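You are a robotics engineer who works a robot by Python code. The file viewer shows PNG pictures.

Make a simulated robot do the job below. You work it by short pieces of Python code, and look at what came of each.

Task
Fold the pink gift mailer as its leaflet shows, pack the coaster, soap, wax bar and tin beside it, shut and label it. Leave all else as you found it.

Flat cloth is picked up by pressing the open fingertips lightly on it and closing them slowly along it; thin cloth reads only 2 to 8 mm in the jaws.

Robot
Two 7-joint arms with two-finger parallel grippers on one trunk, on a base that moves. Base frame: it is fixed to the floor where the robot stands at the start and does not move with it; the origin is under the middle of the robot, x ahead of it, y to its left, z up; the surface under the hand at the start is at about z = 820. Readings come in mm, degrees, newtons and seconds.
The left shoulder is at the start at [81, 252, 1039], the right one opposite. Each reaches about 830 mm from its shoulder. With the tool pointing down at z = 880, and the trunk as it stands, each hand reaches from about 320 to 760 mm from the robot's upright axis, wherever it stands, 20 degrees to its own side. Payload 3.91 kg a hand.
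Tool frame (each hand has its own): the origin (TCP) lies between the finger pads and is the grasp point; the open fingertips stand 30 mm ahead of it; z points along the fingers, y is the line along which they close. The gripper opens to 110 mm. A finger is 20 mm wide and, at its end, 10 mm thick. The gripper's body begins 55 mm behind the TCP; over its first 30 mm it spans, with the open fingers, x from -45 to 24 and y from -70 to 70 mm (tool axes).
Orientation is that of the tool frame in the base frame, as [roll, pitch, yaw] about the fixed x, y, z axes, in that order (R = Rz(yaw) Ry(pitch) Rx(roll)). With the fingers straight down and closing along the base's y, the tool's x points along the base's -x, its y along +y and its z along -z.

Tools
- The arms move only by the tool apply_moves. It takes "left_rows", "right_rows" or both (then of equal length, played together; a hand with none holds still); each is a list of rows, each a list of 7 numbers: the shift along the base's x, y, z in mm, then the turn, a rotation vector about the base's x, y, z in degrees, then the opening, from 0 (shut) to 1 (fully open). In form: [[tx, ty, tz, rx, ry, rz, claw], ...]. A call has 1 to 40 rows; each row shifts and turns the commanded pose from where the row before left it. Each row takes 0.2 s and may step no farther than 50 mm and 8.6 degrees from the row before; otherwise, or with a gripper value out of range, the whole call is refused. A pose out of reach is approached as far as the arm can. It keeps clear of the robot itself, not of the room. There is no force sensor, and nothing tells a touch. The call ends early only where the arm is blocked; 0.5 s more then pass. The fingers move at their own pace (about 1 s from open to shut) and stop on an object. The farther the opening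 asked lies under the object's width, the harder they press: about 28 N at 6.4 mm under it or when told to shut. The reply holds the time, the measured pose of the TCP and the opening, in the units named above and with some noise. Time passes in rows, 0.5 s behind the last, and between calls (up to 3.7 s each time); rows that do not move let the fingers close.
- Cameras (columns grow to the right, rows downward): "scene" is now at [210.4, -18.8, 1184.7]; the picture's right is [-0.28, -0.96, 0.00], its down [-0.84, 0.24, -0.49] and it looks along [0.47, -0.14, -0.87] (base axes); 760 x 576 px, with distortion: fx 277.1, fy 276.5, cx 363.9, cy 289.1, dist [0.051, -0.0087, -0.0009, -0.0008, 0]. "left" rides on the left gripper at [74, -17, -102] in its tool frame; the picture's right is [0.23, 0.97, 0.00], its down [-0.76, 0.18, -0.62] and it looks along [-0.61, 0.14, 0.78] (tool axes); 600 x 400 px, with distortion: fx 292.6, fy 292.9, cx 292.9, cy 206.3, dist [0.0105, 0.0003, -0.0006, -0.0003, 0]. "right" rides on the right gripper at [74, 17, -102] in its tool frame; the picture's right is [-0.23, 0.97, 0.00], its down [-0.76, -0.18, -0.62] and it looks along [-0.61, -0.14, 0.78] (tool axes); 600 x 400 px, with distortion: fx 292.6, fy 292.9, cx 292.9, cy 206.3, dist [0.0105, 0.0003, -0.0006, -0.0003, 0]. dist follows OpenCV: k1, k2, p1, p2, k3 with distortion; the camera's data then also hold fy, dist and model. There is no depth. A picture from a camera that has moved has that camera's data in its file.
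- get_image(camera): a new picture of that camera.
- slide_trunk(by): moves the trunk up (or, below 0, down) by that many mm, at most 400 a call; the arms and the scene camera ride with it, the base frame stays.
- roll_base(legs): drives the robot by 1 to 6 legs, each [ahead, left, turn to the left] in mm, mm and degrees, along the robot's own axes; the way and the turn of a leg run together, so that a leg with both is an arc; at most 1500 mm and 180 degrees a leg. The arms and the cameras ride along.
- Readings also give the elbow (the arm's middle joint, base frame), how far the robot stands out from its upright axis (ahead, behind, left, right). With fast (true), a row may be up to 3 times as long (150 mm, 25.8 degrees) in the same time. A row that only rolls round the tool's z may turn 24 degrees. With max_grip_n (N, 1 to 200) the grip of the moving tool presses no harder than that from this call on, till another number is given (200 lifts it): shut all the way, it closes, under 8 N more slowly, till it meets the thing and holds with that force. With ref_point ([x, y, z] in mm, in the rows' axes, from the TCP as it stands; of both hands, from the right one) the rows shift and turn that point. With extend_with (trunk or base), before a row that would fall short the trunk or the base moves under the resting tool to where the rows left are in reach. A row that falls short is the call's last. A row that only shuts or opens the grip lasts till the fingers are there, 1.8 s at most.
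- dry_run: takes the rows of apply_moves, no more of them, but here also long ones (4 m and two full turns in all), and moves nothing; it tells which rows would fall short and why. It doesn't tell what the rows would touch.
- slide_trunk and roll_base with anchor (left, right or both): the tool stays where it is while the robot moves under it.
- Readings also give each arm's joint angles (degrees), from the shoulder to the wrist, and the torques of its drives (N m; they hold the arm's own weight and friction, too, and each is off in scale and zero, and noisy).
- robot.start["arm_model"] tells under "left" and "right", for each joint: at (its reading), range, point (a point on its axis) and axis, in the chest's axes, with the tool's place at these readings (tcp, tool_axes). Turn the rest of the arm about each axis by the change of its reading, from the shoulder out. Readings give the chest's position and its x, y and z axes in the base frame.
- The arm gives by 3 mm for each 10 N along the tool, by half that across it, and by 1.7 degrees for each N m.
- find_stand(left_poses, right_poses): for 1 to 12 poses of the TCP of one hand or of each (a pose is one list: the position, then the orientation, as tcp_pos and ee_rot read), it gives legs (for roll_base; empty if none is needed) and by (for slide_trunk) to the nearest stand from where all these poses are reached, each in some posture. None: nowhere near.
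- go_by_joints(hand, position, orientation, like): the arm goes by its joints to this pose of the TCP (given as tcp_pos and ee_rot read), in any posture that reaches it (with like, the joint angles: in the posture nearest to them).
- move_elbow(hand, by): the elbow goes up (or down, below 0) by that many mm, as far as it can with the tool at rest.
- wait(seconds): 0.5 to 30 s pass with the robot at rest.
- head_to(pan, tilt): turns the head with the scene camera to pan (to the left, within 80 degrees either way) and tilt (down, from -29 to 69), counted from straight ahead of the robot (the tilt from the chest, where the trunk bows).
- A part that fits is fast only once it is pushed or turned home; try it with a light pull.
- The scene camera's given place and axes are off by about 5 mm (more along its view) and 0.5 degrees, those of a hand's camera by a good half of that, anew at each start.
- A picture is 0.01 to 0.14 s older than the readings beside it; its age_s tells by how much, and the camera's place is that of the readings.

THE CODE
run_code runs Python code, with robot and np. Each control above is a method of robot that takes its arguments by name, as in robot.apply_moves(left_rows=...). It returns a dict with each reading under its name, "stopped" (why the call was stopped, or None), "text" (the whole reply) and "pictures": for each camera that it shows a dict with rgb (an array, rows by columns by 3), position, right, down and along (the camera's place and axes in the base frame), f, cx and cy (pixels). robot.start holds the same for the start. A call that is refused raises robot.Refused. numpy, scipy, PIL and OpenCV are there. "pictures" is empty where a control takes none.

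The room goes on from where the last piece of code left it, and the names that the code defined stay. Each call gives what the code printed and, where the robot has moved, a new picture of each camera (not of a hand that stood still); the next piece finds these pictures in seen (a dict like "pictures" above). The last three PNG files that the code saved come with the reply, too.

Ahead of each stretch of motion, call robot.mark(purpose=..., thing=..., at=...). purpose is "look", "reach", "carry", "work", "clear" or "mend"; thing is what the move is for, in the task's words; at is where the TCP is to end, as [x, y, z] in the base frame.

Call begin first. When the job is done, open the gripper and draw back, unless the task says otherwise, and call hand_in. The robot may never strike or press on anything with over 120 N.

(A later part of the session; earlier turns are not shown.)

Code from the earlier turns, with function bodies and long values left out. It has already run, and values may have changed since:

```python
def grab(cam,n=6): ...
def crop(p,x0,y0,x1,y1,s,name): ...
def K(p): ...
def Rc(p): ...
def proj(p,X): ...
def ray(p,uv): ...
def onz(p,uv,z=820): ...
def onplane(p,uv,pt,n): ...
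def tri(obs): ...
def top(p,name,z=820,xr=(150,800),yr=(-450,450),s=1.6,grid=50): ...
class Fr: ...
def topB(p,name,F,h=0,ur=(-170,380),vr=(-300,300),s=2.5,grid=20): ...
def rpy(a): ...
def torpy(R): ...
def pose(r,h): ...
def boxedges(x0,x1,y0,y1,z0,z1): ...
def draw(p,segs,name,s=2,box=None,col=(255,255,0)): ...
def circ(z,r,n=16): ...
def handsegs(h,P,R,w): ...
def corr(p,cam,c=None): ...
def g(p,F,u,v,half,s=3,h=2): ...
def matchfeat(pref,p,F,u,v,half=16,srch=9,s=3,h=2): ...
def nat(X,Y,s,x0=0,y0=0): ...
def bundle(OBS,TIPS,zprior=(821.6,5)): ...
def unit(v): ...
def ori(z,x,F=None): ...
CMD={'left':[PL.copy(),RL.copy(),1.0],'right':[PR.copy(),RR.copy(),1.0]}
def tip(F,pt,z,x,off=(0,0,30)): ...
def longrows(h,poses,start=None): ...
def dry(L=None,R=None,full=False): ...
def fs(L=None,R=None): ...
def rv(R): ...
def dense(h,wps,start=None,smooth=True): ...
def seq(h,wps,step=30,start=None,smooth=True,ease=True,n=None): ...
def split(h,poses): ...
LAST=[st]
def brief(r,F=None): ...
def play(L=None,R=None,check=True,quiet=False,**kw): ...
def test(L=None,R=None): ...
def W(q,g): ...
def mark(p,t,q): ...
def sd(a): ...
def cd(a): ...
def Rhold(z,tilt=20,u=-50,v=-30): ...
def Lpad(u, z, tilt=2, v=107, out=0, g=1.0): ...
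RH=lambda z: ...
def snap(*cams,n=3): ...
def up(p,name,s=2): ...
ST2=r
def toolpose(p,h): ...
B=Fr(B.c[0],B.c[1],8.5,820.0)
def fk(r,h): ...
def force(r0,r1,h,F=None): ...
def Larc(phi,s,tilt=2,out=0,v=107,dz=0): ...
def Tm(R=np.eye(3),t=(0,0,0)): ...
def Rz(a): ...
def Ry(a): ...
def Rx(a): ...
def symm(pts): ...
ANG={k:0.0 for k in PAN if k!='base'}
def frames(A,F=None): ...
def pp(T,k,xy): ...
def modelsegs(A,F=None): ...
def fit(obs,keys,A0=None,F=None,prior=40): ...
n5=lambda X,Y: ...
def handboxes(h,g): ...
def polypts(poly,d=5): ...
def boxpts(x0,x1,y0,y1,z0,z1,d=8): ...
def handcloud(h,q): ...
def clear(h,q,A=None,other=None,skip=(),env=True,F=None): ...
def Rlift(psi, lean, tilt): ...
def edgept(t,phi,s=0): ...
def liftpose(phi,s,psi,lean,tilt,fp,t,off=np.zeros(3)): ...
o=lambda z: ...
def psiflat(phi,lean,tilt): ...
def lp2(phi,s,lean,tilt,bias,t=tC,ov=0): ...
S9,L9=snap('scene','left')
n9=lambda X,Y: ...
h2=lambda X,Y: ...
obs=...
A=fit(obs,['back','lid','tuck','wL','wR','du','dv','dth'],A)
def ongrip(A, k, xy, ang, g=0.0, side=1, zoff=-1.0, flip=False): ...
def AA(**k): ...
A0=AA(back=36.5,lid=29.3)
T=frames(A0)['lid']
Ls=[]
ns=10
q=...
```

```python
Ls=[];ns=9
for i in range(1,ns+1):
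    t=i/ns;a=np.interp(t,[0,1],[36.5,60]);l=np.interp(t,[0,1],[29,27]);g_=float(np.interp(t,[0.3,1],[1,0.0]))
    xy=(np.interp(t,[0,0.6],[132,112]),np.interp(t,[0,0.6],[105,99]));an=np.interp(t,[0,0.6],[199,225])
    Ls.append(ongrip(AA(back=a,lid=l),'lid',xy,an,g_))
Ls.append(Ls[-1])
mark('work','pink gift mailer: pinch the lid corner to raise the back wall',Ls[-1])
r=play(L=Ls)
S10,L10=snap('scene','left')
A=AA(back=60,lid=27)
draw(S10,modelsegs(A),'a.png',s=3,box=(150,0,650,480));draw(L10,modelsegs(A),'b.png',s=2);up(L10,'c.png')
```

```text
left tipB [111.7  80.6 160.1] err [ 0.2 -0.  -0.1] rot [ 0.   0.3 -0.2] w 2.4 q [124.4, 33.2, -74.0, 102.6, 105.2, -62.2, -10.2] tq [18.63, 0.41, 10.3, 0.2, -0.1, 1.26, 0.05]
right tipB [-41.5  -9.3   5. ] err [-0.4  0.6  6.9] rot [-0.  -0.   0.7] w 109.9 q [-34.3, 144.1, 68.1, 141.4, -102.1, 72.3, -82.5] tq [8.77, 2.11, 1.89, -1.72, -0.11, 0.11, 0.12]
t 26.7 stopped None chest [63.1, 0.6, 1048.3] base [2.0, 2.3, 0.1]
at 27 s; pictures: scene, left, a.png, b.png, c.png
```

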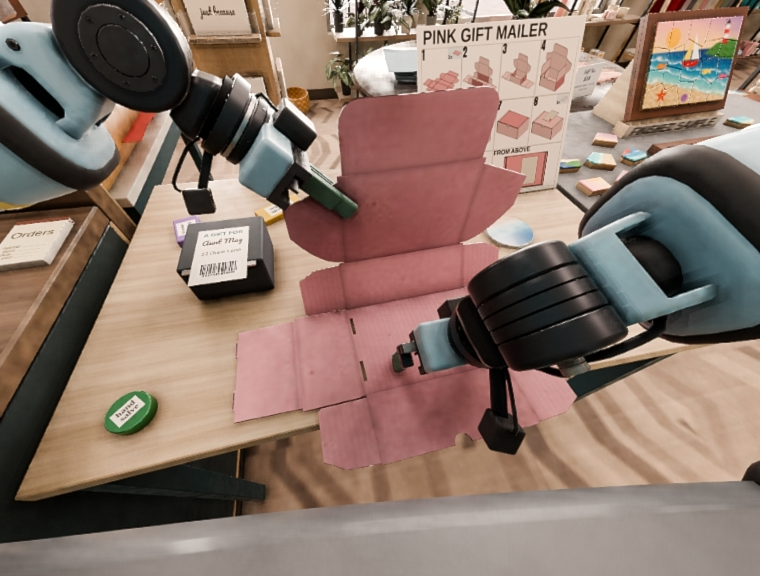

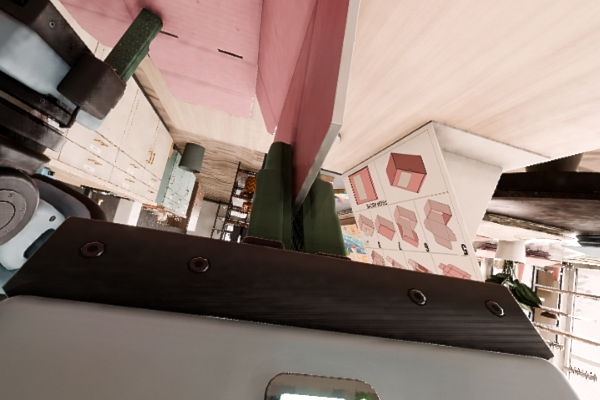

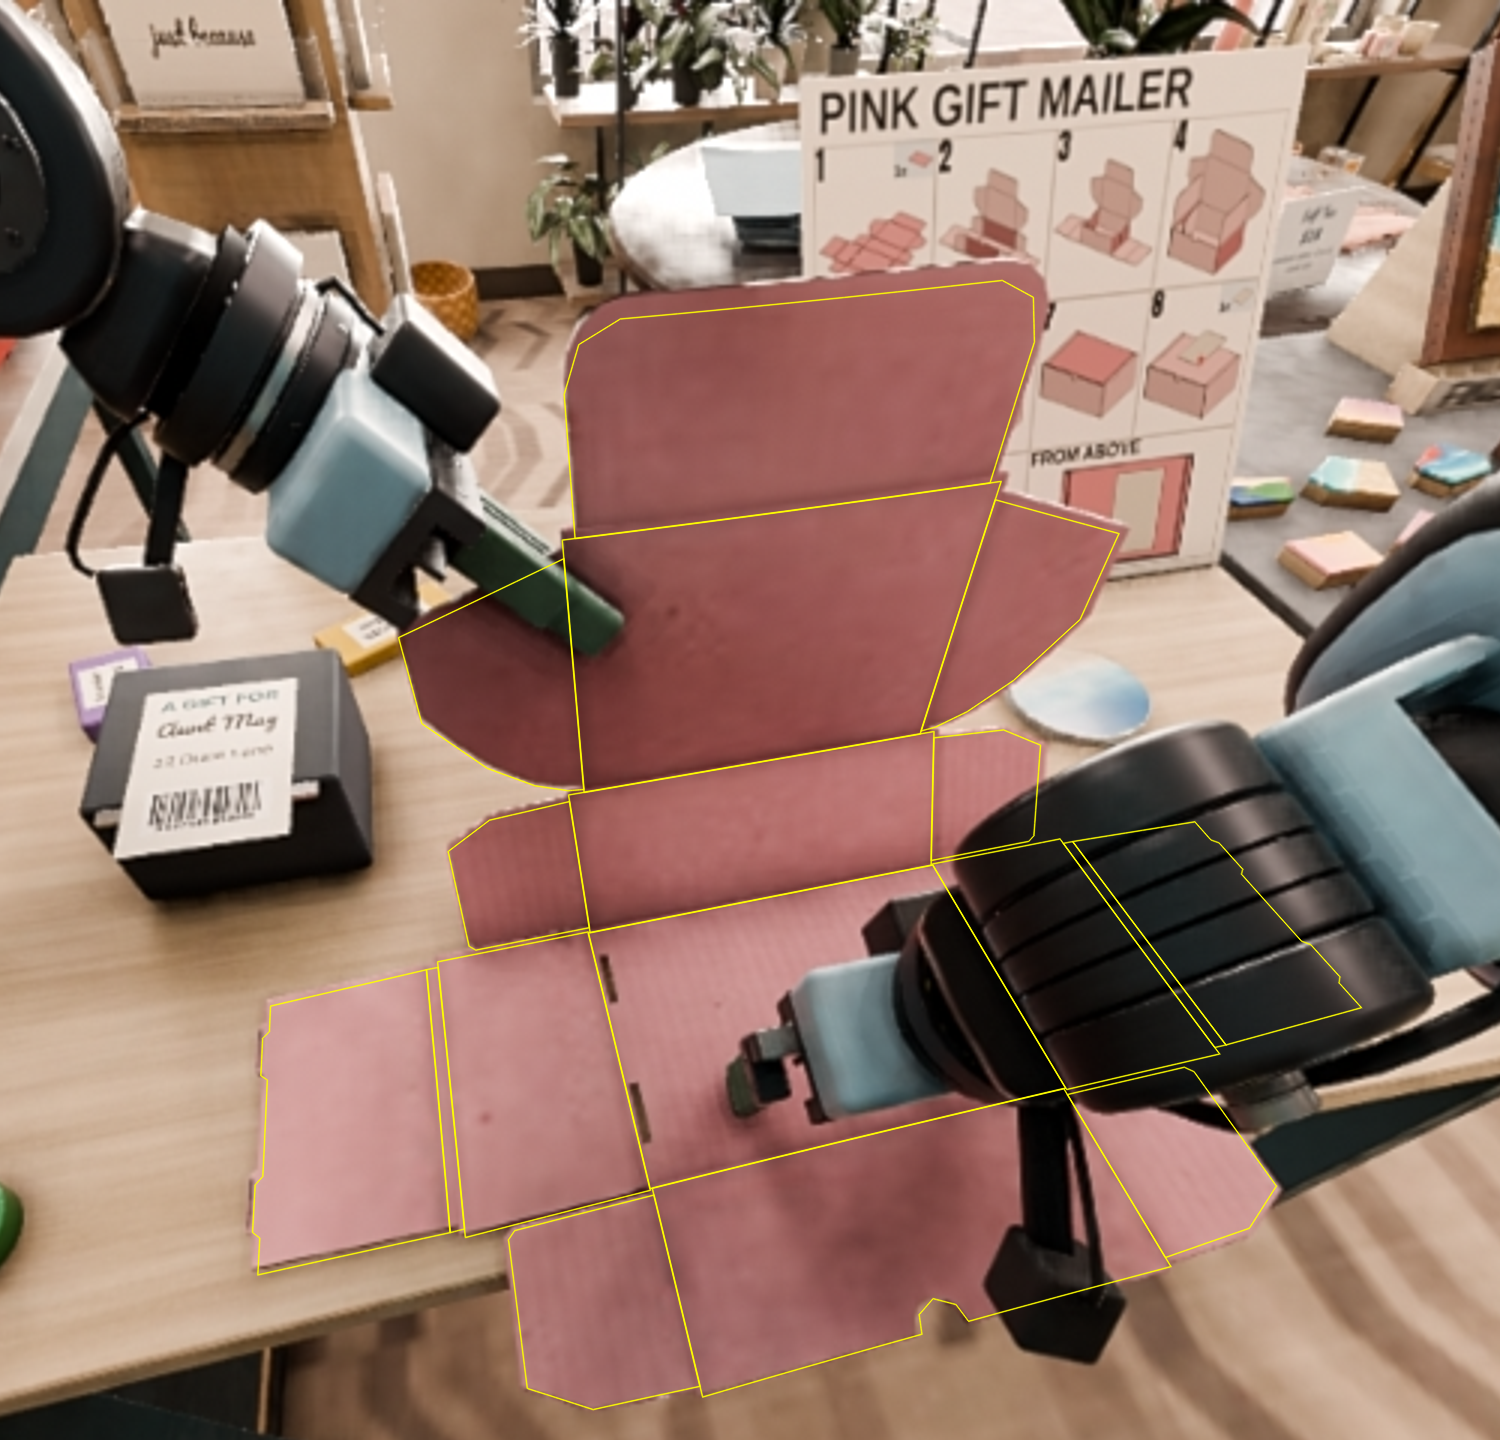

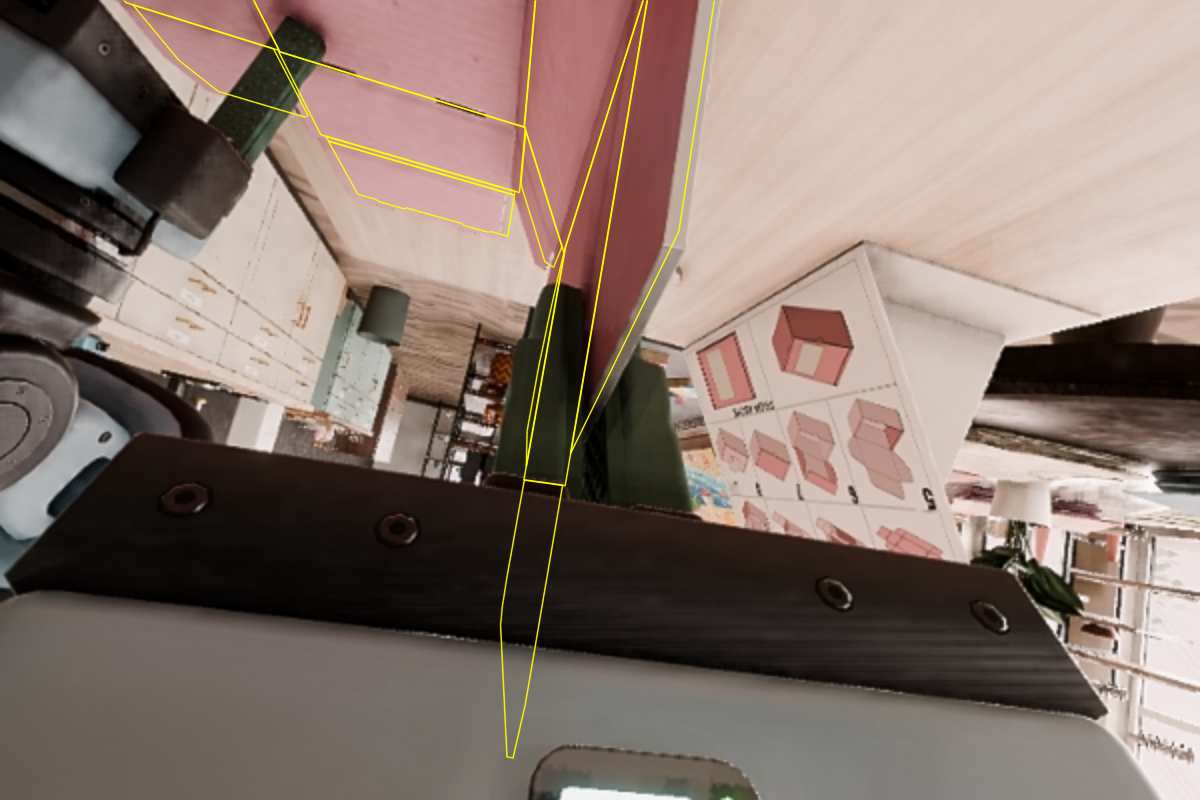

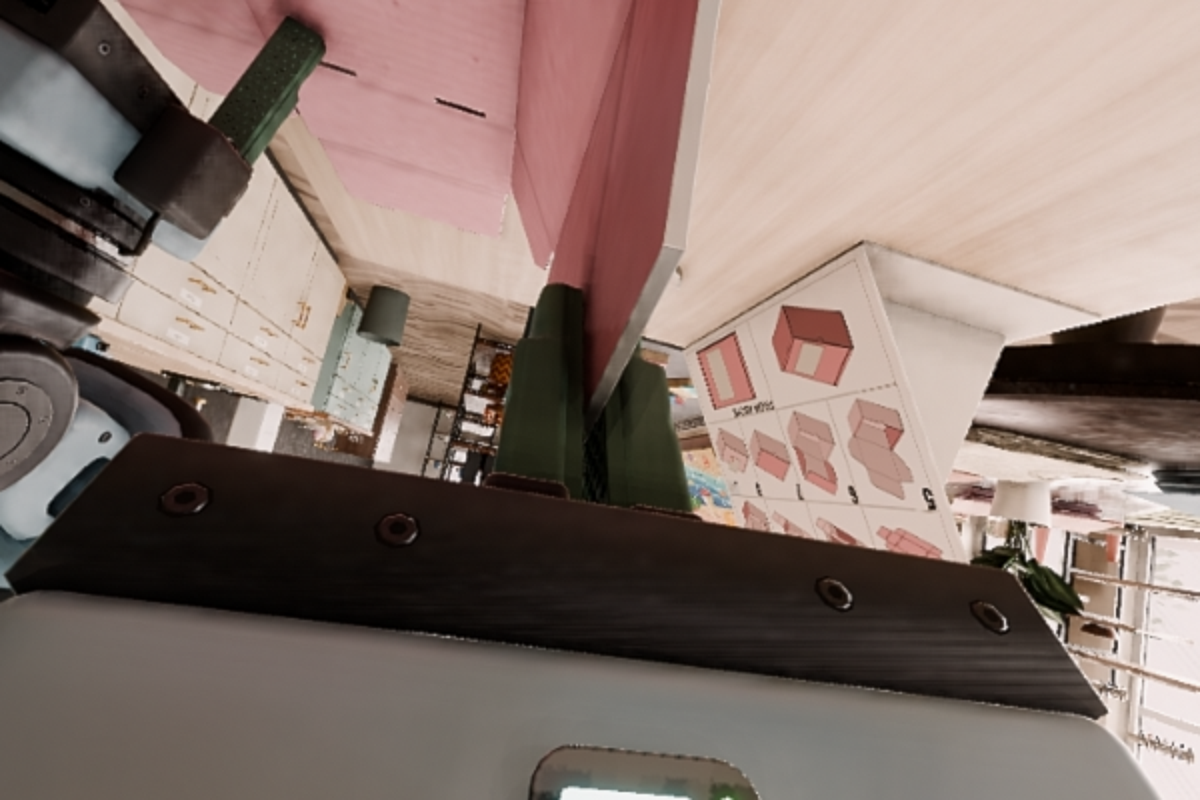

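```python
def lidq(a,l,g=0.0,xy=(112,99)): return ongrip(AA(back=a,lid=l),'lid',xy,225,g)
Ls=[lidq(a,l) for a,l in((63,24.5),(69,19.5),(77,12.5),(85,5.5),(93,-1.5),(100,-7.5),(105,-12))]
mark('work','pink gift mailer: fold the back wall past upright',Ls[-1])
r0=r;r=play(L=Ls);print(force(r0,r,'left'),force(ST2,r,'right'))
S11,L11,R11=snap('scene','left','right')
A=AA(back=105,lid=-12)
draw(S11,modelsegs(A),'a.png',s=3,box=(150,0,650,480));draw(L11,modelsegs(A),'b.png',s=2);draw(R11,modelsegs(A),'c.png',s=2)
```

```text
left tipB [ 45.6  80.4 168.5] err [2.5 1.2 0.4] rot [ 0.1 -1.3  0.2] w 2.7 q [128.0, 36.1, -75.8, 120.1, 93.6, -58.2, 5.2] tq [15.3, -1.96, 8.85, 0.5, 1.29, 1.23, 0.4]
right tipB [-41.5  -9.3   4.9] err [-0.4  0.6  6.8] rot [-0.  -0.   0.7] w 109.9 q [-34.9, 144.3, 67.6, 141.3, -102.9, 72.1, -82.4] tq [8.89, 1.99, 2.13, -1.99, -0.11, 0.08, 0.1]
t 28.5 stopped None chest [62.4, 0.7, 1052.9] base [2.0, 2.3, 0.1]
[-3.4 -4.1 -5.4] [  4.   -0.6 -17.6]
at 29 s; pictures: scene, left, a.png, b.png, c.png
```

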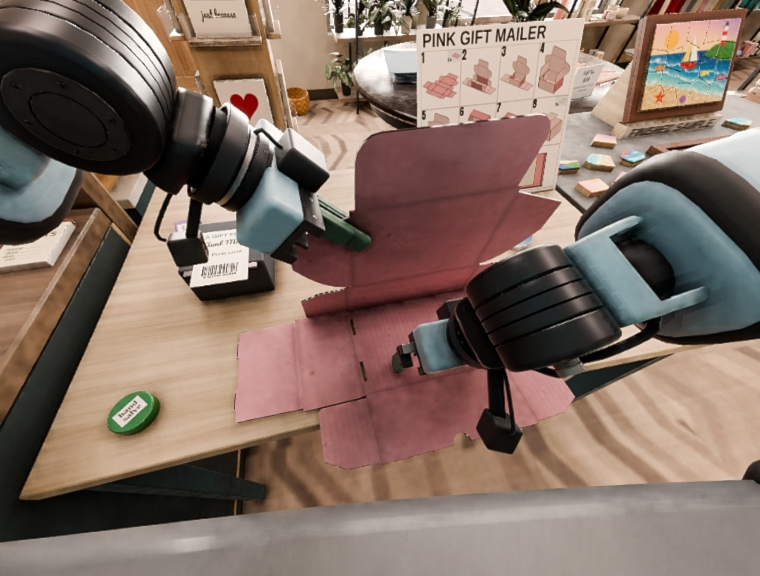

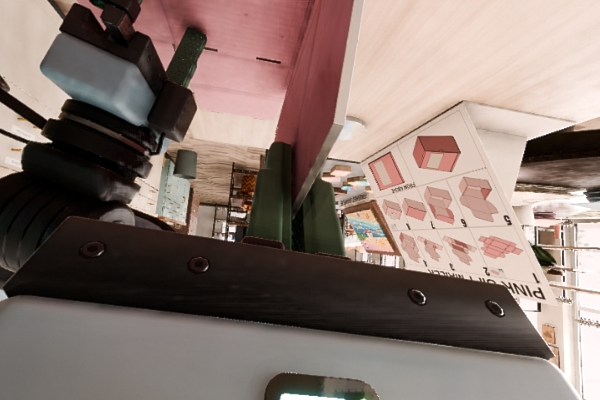

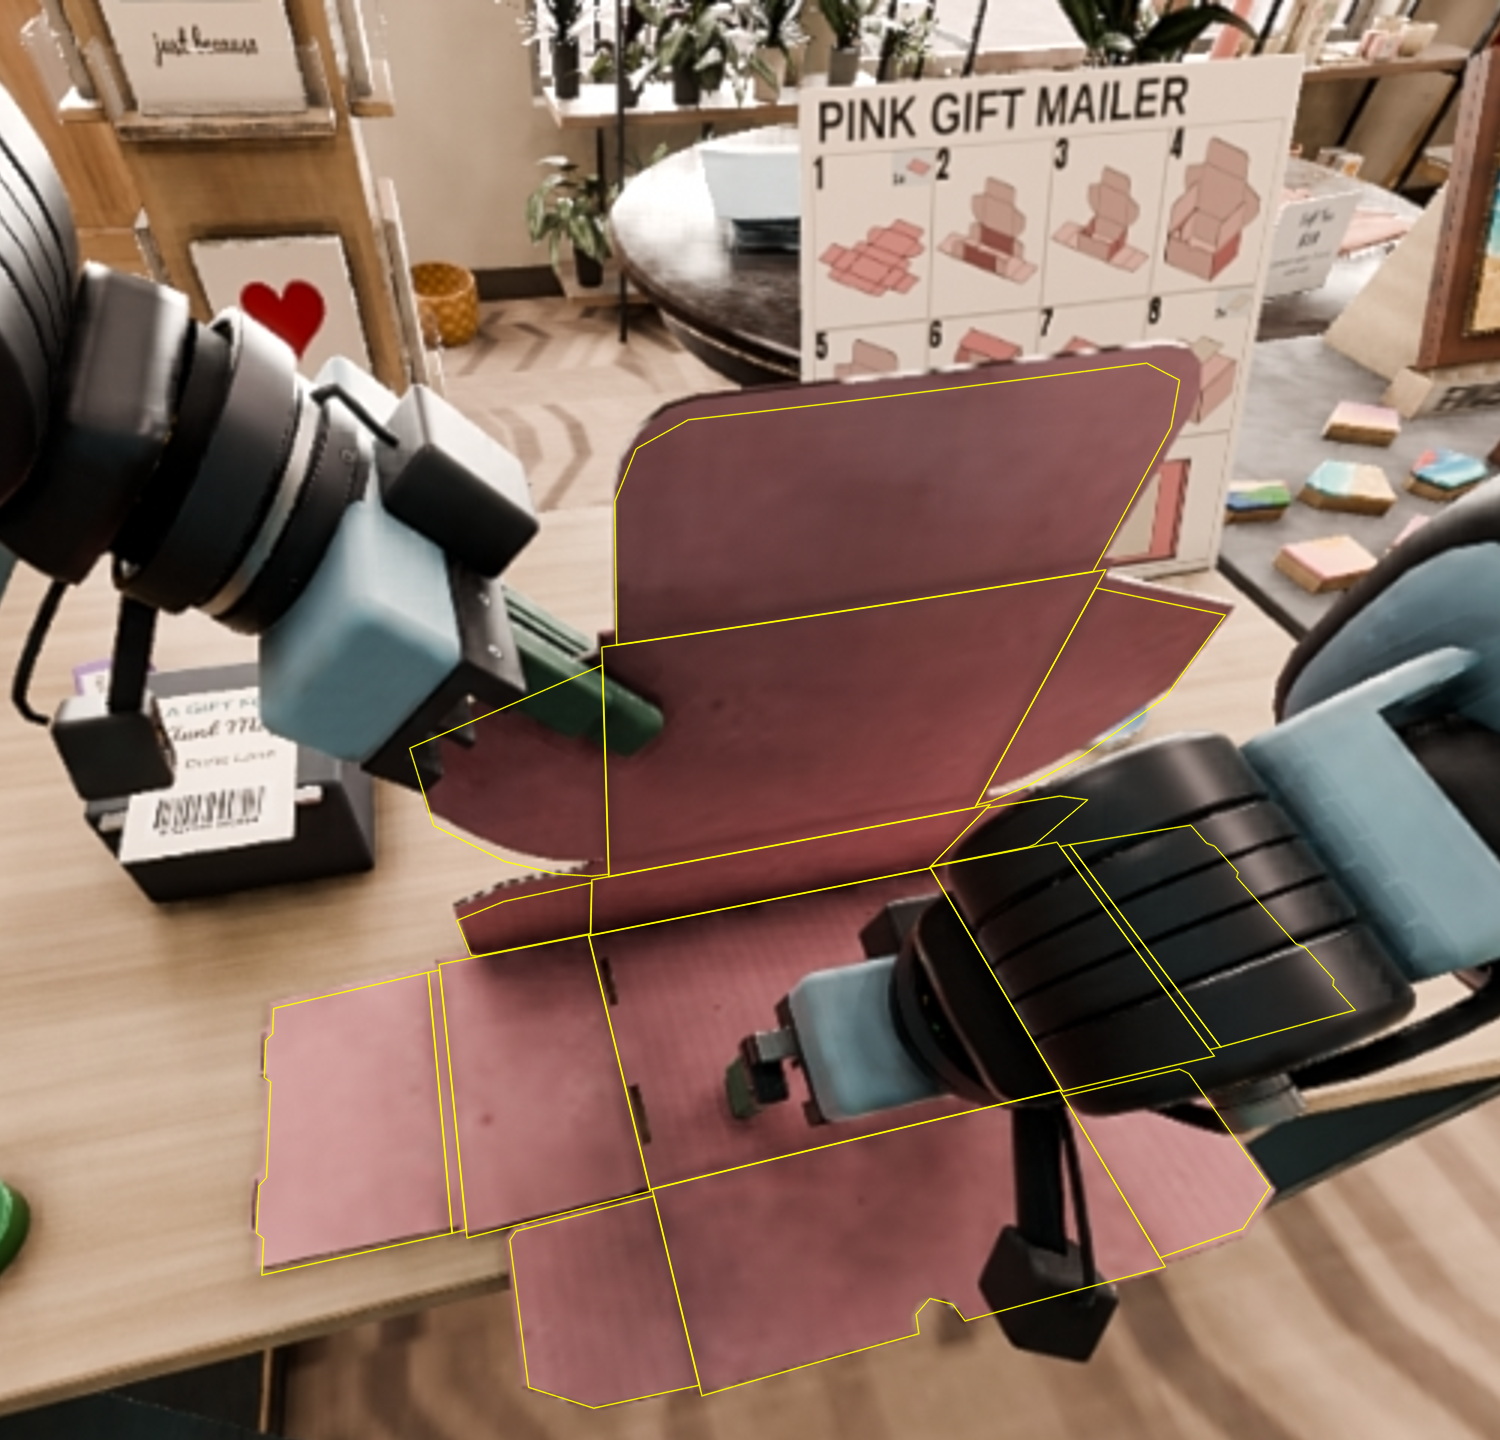

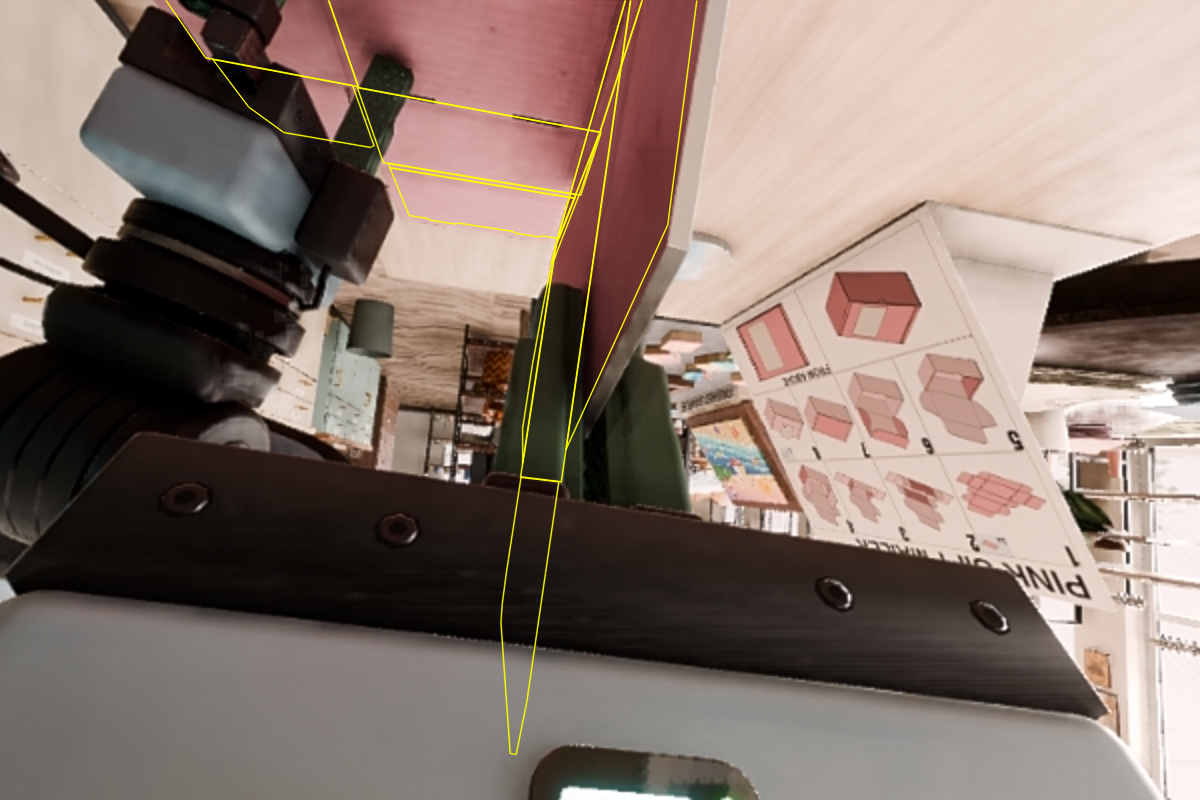

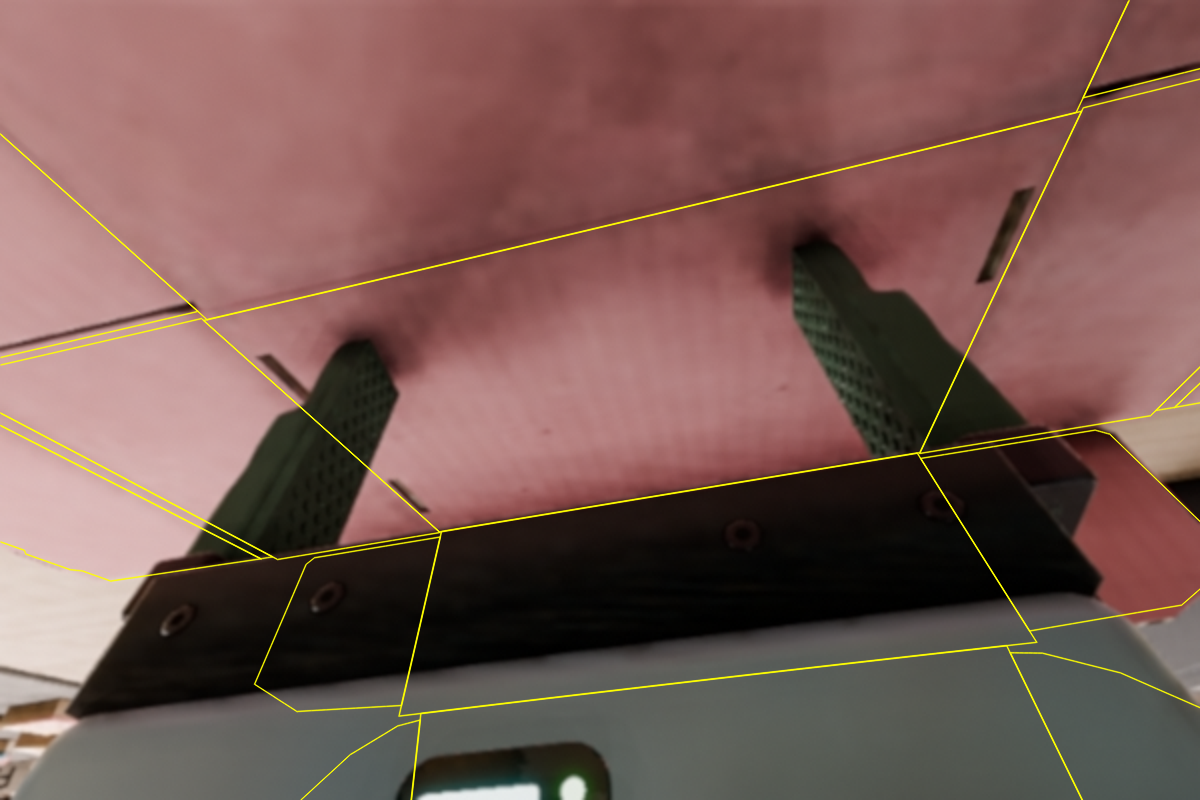

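```python
Ls=[lidq(a,l) for a,l in((108,-12),(112,-12),(116,-12.5))]
print(clear('right',CMD['right'],AA(back=116,lid=-12),skip=('f+tip','f-tip','f+','f-'))[:1])
mark('work','pink gift mailer: overbend the back wall',Ls[-1])
r=play(L=Ls);print(force(r0,r,'left'),force(ST2,r,'right'))
S12,L12=snap('scene','left')
A=AA(back=111,lid=-8.5)
draw(S12,modelsegs(A),'a.png',s=3,box=(150,0,650,480))
```

```text
[(41.2, 'wrist', 'lid')]
left tipB [ 14.4  80.2 163.3] err [1.9 1.6 2.5] rot [-0.  -1.2 -0. ] w 2.7 q [129.9, 36.0, -77.9, 130.7, 78.9, -58.5, 15.6] tq [14.34, -2.94, 8.95, -0.03, 0.97, 1.53, 0.38]
right tipB [-41.5  -9.3   4.8] err [-0.4  0.6  6.7] rot [-0.  -0.   0.7] w 109.9 q [-34.9, 144.2, 67.6, 141.3, -102.9, 72.1, -82.4] tq [9.03, 1.56, 2.06, -1.68, -0.11, -0.05, 0.08]
t 29.6 stopped None chest [62.4, 0.8, 1052.9] base [2.0, 2.3, 0.1]
[-0.9 -9.  -8.7] [  3.6  -0.3 -17.1]
at 30 s; pictures: scene, left, a.png
```

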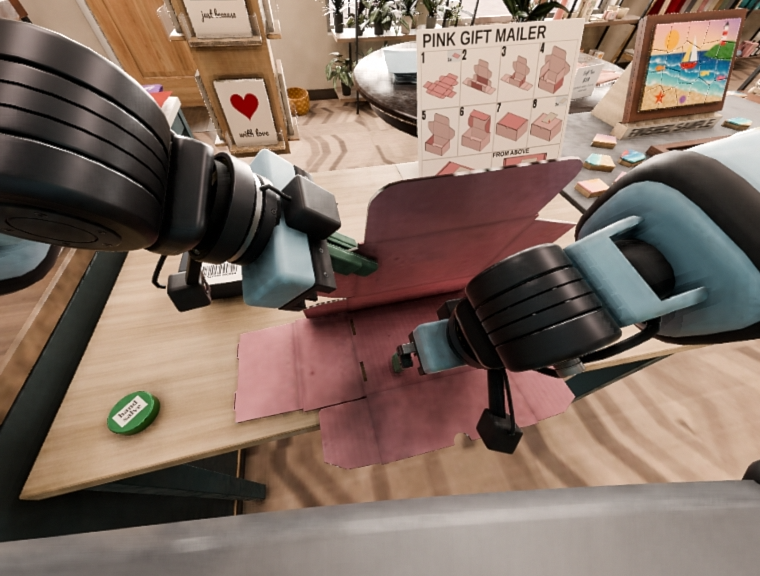

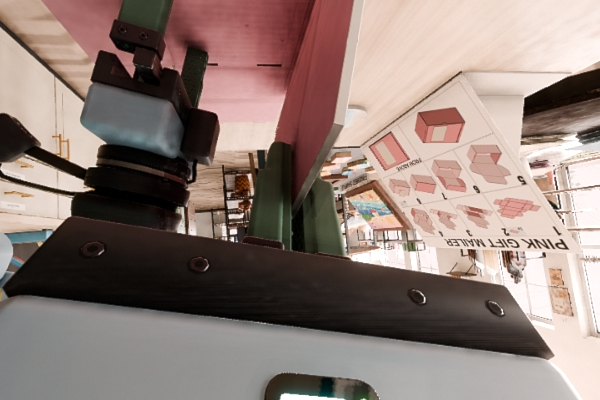

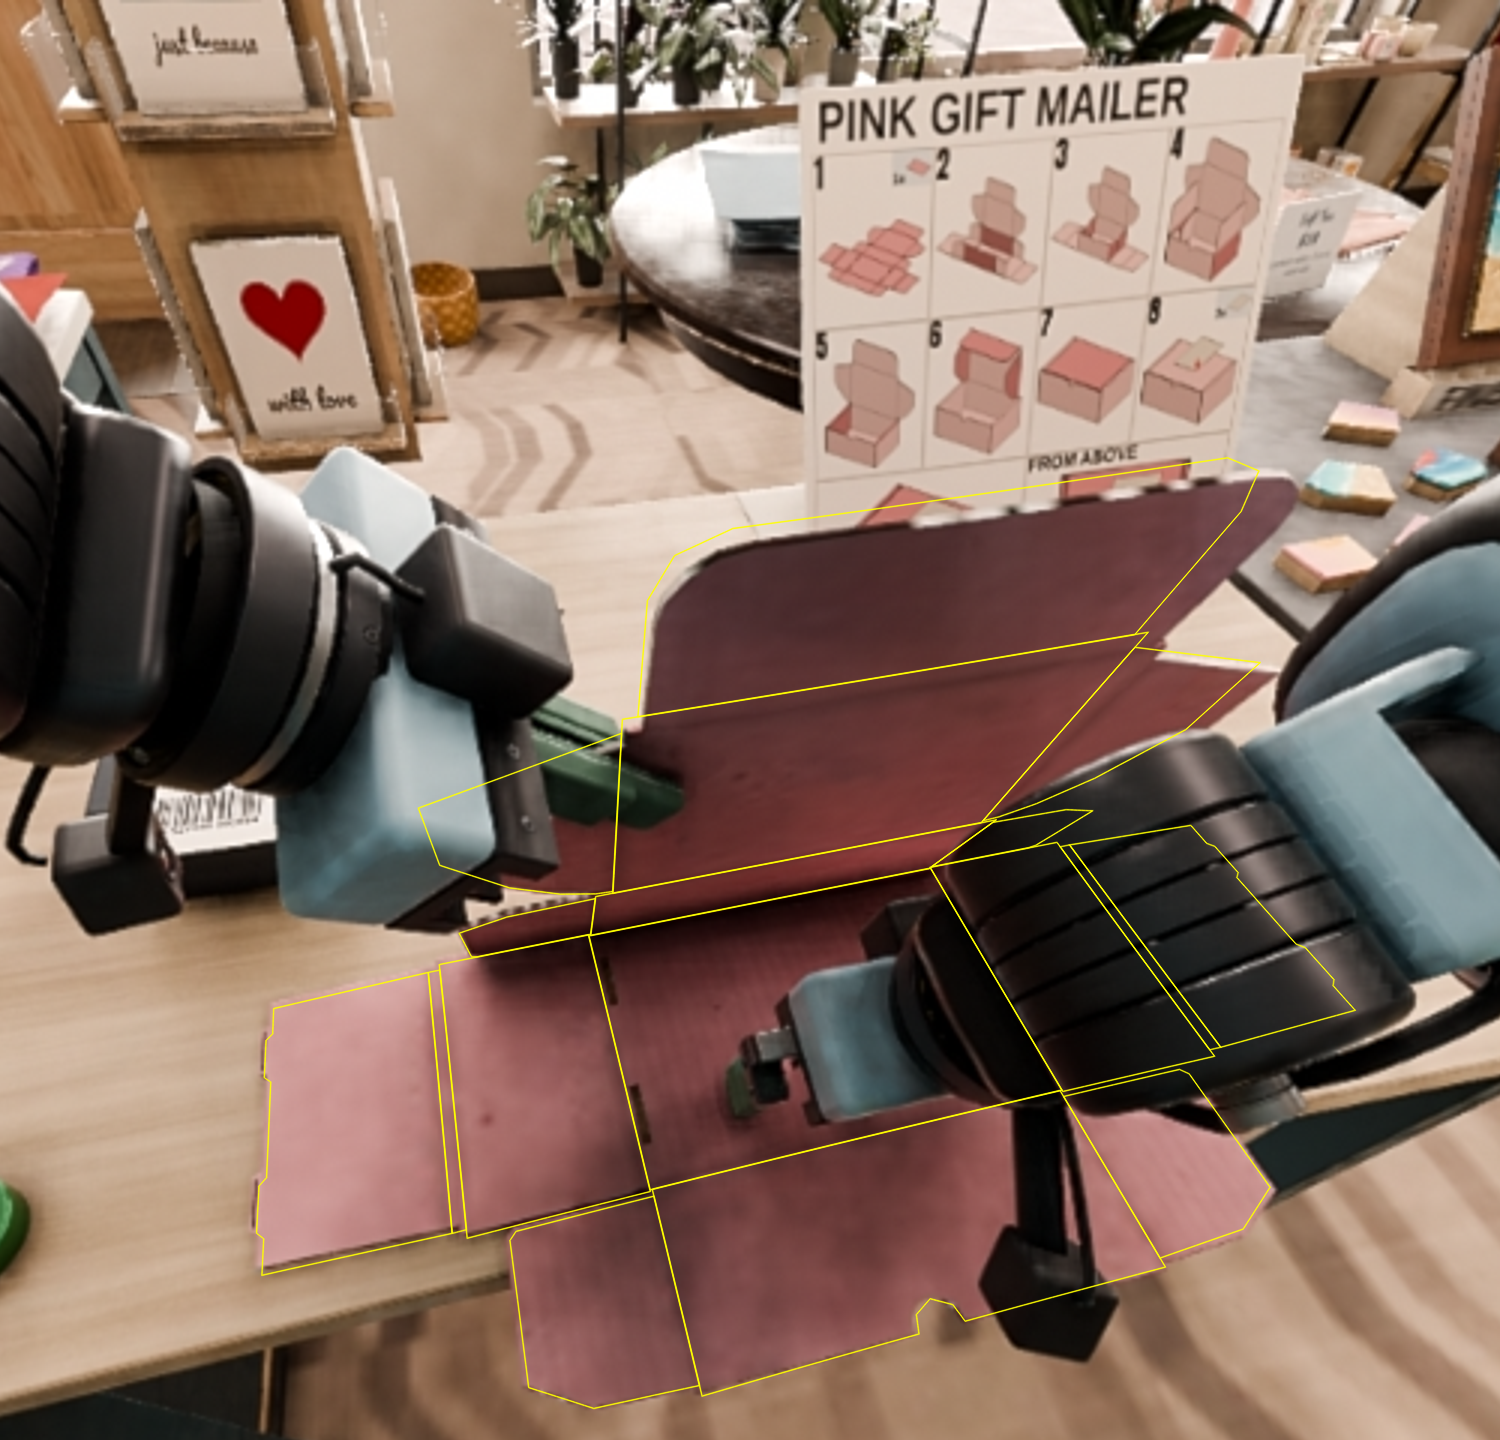

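```python
print(clear('right',CMD['right'],AA(back=117,lid=-4),skip=('f+tip','f-tip','f+','f-'))[:1])
Ls=[lidq(a,l) for a,l in((120,-13.5),(123.5,-14.5),(124,-14.5),(121,-13),(114,-10),(105,-6),(97,-3),(92,-1.5),(90,-1))]
q=Ls[-1];Ls+=[W(q,0.3),W(q,0.7),W(q,1.0)]
print(clear('left',lidq(124,-14.5),None,other=CMD['right'])[:1])
mark('work','pink gift mailer: overbend the back wall and let go',Ls[-1])
r=play(L=Ls)
S13,L13,R13=snap('scene','left','right')
A=AA(back=88,lid=0)
draw(S13,modelsegs(A),'a.png',s=3,box=(150,0,650,480));draw(L13,modelsegs(A),'b.png',s=2)
```

```text
[(10.6, 'wrist', 'tuck')]
[(43.5, 'f-tip', 'other')]
left tipB [ 69.5  79.6 171.4] err [ 0.2 -0.2  0.5] rot [-0.  -0.   0.1] w 109.9 q [126.5, 35.0, -74.6, 112.3, 100.9, -59.8, -1.2] tq [17.14, 0.31, 8.91, -0.11, 0.18, 0.78, 0.03]
right tipB [-41.4  -9.8   4.7] err [-0.4  0.1  6.6] rot [ 0.  -0.2  0.4] w 109.9 q [-34.8, 144.3, 67.7, 141.3, -102.8, 72.2, -82.1] tq [8.58, 2.17, 1.89, -1.21, 0.05, 0.04, -0.05]
t 32.9 stopped None chest [62.8, 1.0, 1051.7] base [2.0, 2.3, 0.1]
at 33 s; pictures: scene, left, a.png, b.png
```

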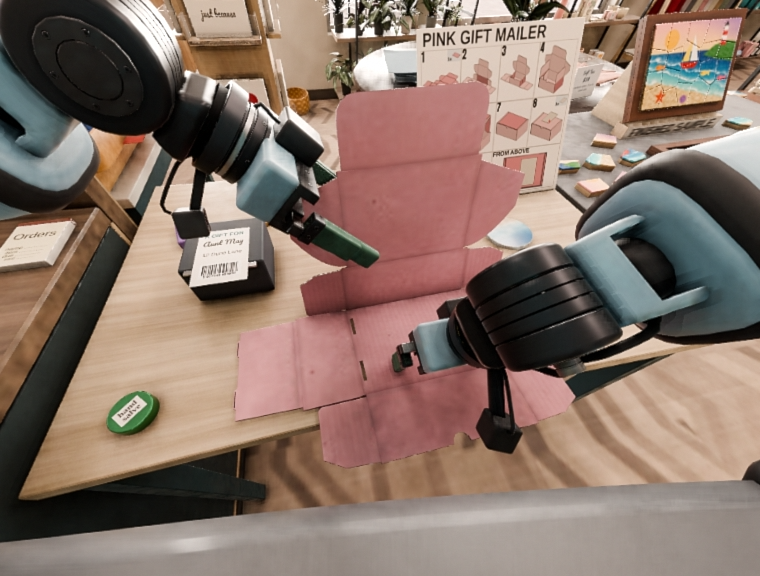

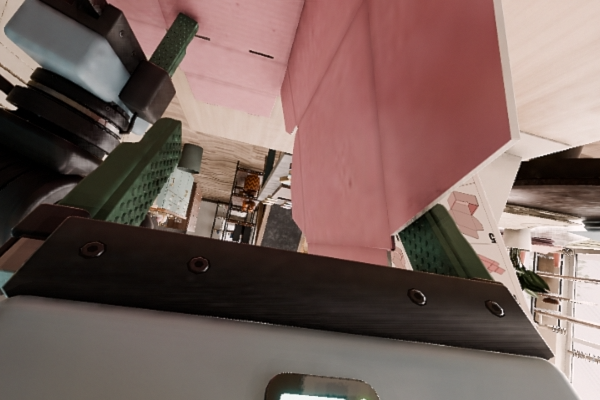

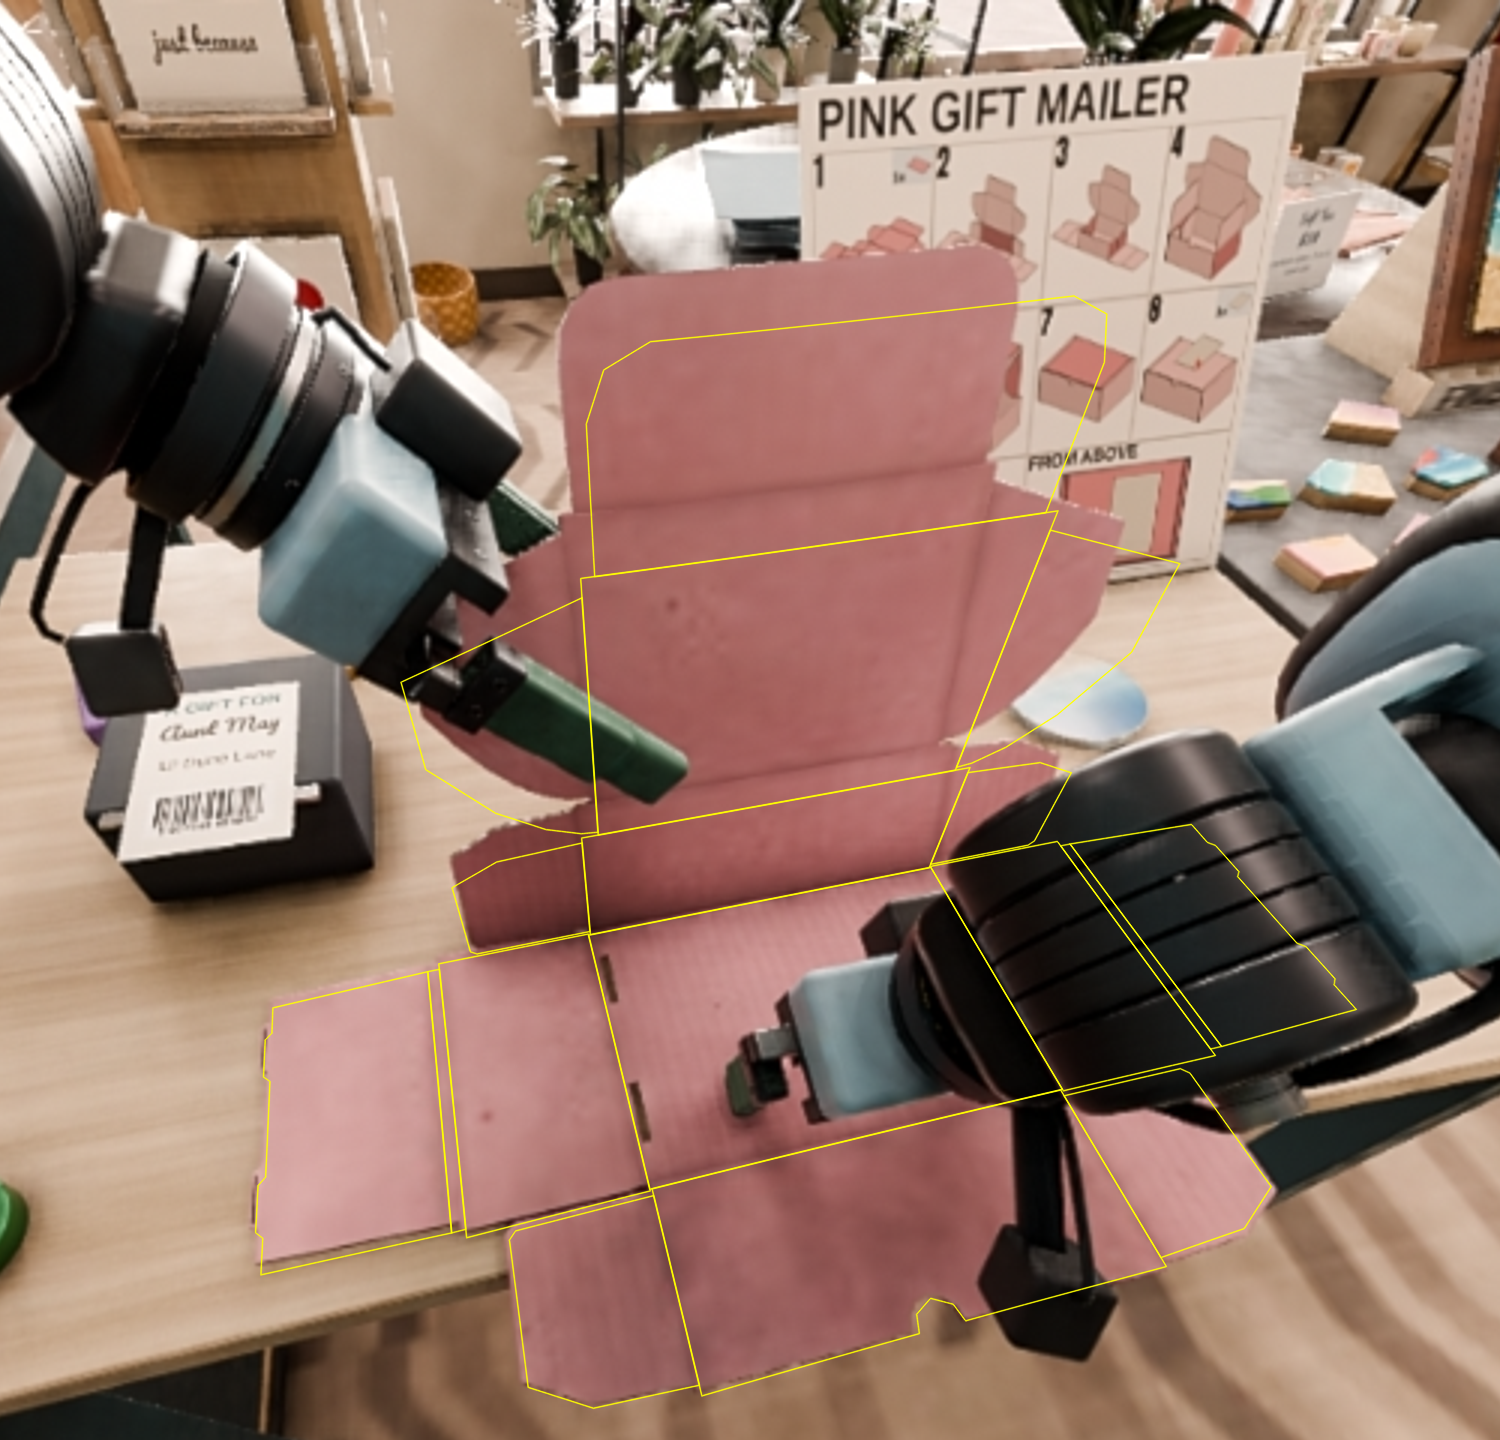

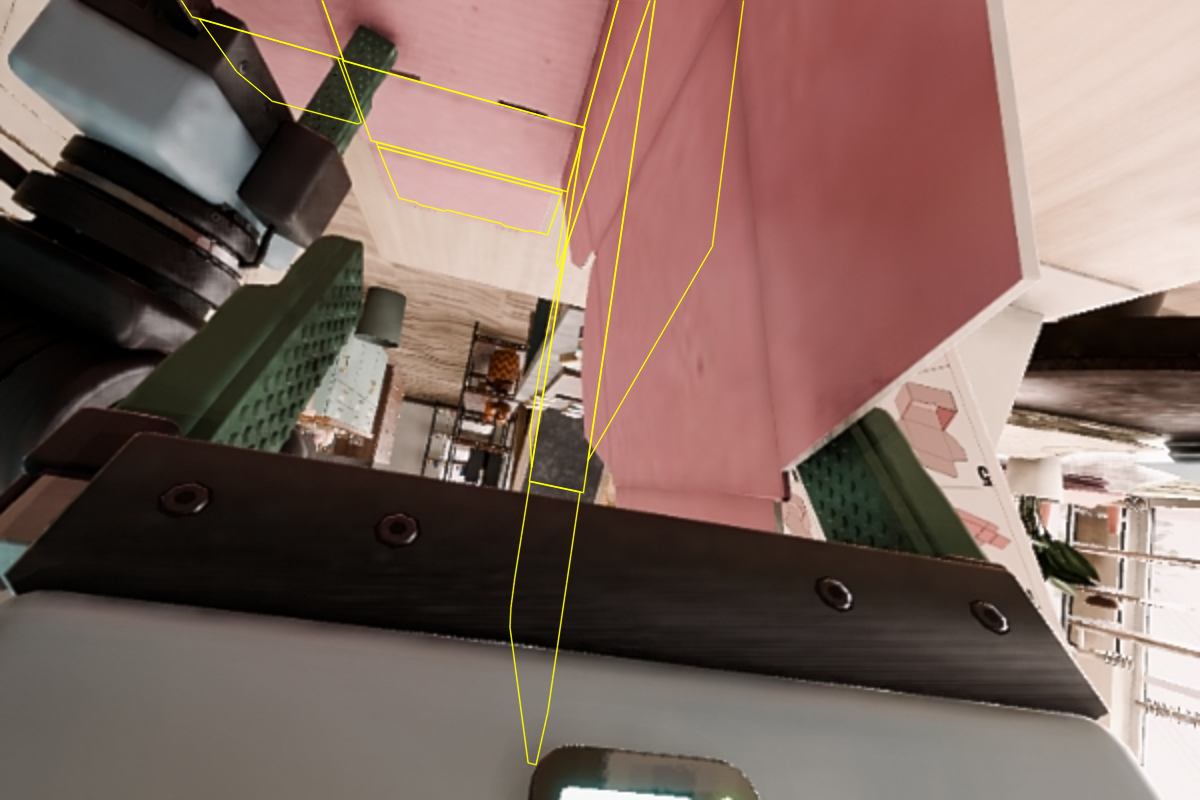

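```python
obs=[(S13,'wR',(69,101),n9(1124,519)),(S13,'lid',(133,-87),n9(989,462)),(S13,'lid',(133,92),n9(559,515)),(S13,'lid',(0,-92),n9(938,742)),(S13,'lid',(0,92),n9(590,797)),(S13,'eBL',(64,-60),n9(451,860)),(S13,'back',(0,100),n9(591,929)),(S13,'tuck',(70,-67),n9(978,247)),
(S13,'iL',(77,63.5),n9(256,1261)),(S13,'eFR',(64,-60),n9(1275,1191)),(S13,'front',(0,-100),n9(649,1186)),(S13,'front',(78.5,-100),n9(697,1388)),
(L13,'wL',(69,-101),h2(1023,277)),(L13,'lid',(125.5,92),h2(783,468)),(L13,'back',(0,-100),h2(580,130)),(L13,'lid',(0,-92),h2(596,252)),(L13,'lid',(133,-87),h2(615,487))]
A=fit(obs,['back','lid','tuck','wL','wR','du','dv','dth'],AA(back=70,lid=5))
draw(L13,modelsegs(A),'b.png',s=2)
print(clear('left',(*toolpose(L13,'left'),1.0),A)[:4])
```

```text
{'back': 73.2, 'lid': 2.5, 'tuck': 1.4, 'wL': 0.0, 'wR': 0.6, 'du': -0.1, 'dv': 0.1, 'dth': 0.3} res [[-0.4, 3.0], [-1.6, 2.7], [1.1, 2.2], [0.3, 2.0], [0.8, 2.6], [0.4, 0.1], [0.2, 0.4], [-0.1, 5.3], [1.2, 0.2], [-1.6, -0.0], [-0.1, -1.0], [-0.7, 0.4], [0.0, 4.1], [-0.4, 0.1], [1.0, -1.4], [1.6, -0.9], [1.3, -1.9]]
[(1.0, 'f+', 'wL'), (1.5, 'f+', 'lid'), (2.2, 'f+tip', 'lid'), (2.2, 'f+tip', 'wL')]
at 33 s; pictures: b.png
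```

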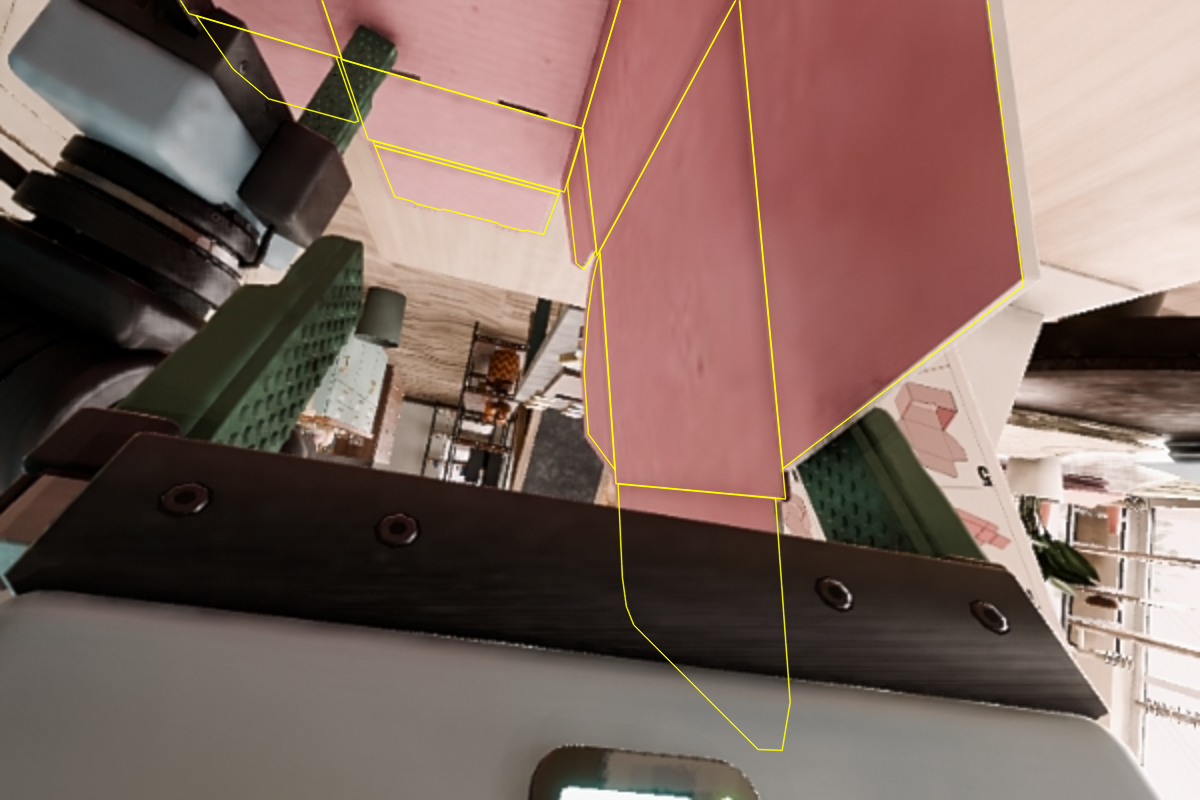

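```python
ANG.update(du=0,dv=0.3,dth=0.3,back=73,lid=2)
robot.mark(purpose='reach',thing='pink gift mailer: stand square to it, hands stay',at=[float(v) for v in CMD['right'][0]])
r=robot.roll_base(legs=[[-108,-180,8.4]],anchor='both');LAST[0]=r;brief(r);print(r['text'])
r=robot.head_to(pan=0,tilt=45);LAST[0]=r
S14,L14,R14=snap('scene','left','right')
draw(S14,modelsegs(ANG),'a.png',s=3,box=(130,60,630,480));draw(R14,modelsegs(ANG),'b.png',s=2)
```

```text
left tipB [ 70.4  78.3 172. ] err [ 1.  -1.4  1.1] rot [-0.1 -0.2  0.1] w 109.9 q [126.0, 36.9, -74.5, 108.2, 105.5, -61.0, -9.8] tq [17.38, 0.01, 9.33, 0.2, 0.18, 0.9, 0.16]
right tipB [-41.4  -9.8   4.8] err [-0.4  0.1  6.7] rot [ 0.  -0.3  0.3] w 110.0 q [-45.7, 146.6, 78.6, 136.0, -104.0, 81.3, -83.1] tq [9.77, 1.51, 2.32, -1.32, 0.24, 0.12, -0.02]
t 34.6 stopped None chest [41.7, -31.9, 1051.7] base [-15.7, -33.8, 1.5]
time: 34.6
left_tcp_pos: [475.9, 1.2, 1013.2]
left_ee_rot: [-178.8, 45.1, 100.6]
left_gripper_width: 109.9
left_joint angles: [126.0, 36.9, -74.5, 108.2, 105.5, -61.0, -9.8]
left_joint torques: [17.38, 0.01, 9.33, 0.2, 0.18, 0.9, 0.16]
left_elbow: [335.2, 403.1, 1061.4]
right_tcp_pos: [373.4, -124.8, 853.6]
right_ee_rot: [-180.0, 16.3, -171.2]
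right_gripper_width: 110.0
right_joint angles: [-45.7, 146.6, 78.6, 136.0, -104.0, 81.3, -83.1]
right_joint torques: [9.77, 1.51, 2.32, -1.32, 0.24, 0.12, -0.02]
right_elbow: [361.5, -437.5, 1088.6]
trunk travel left (down, up): [-302.0, 213.0]
robot x, y, heading: [-15.7, -33.8, 1.5]
stands out: [567.0, 316.0, 499.0, 477.0]
chest position: [41.7, -31.9, 1051.7]
chest axes: [[0.834, 0.0216, -0.5514], [-0.026, 0.9997, -0.0002], [0.5512, 0.0144, 0.8342]]
head pan, tilt: [-4.1, 52.0]
cut short: leg 1
at 36 s; pictures: scene, a.png, b.png
```

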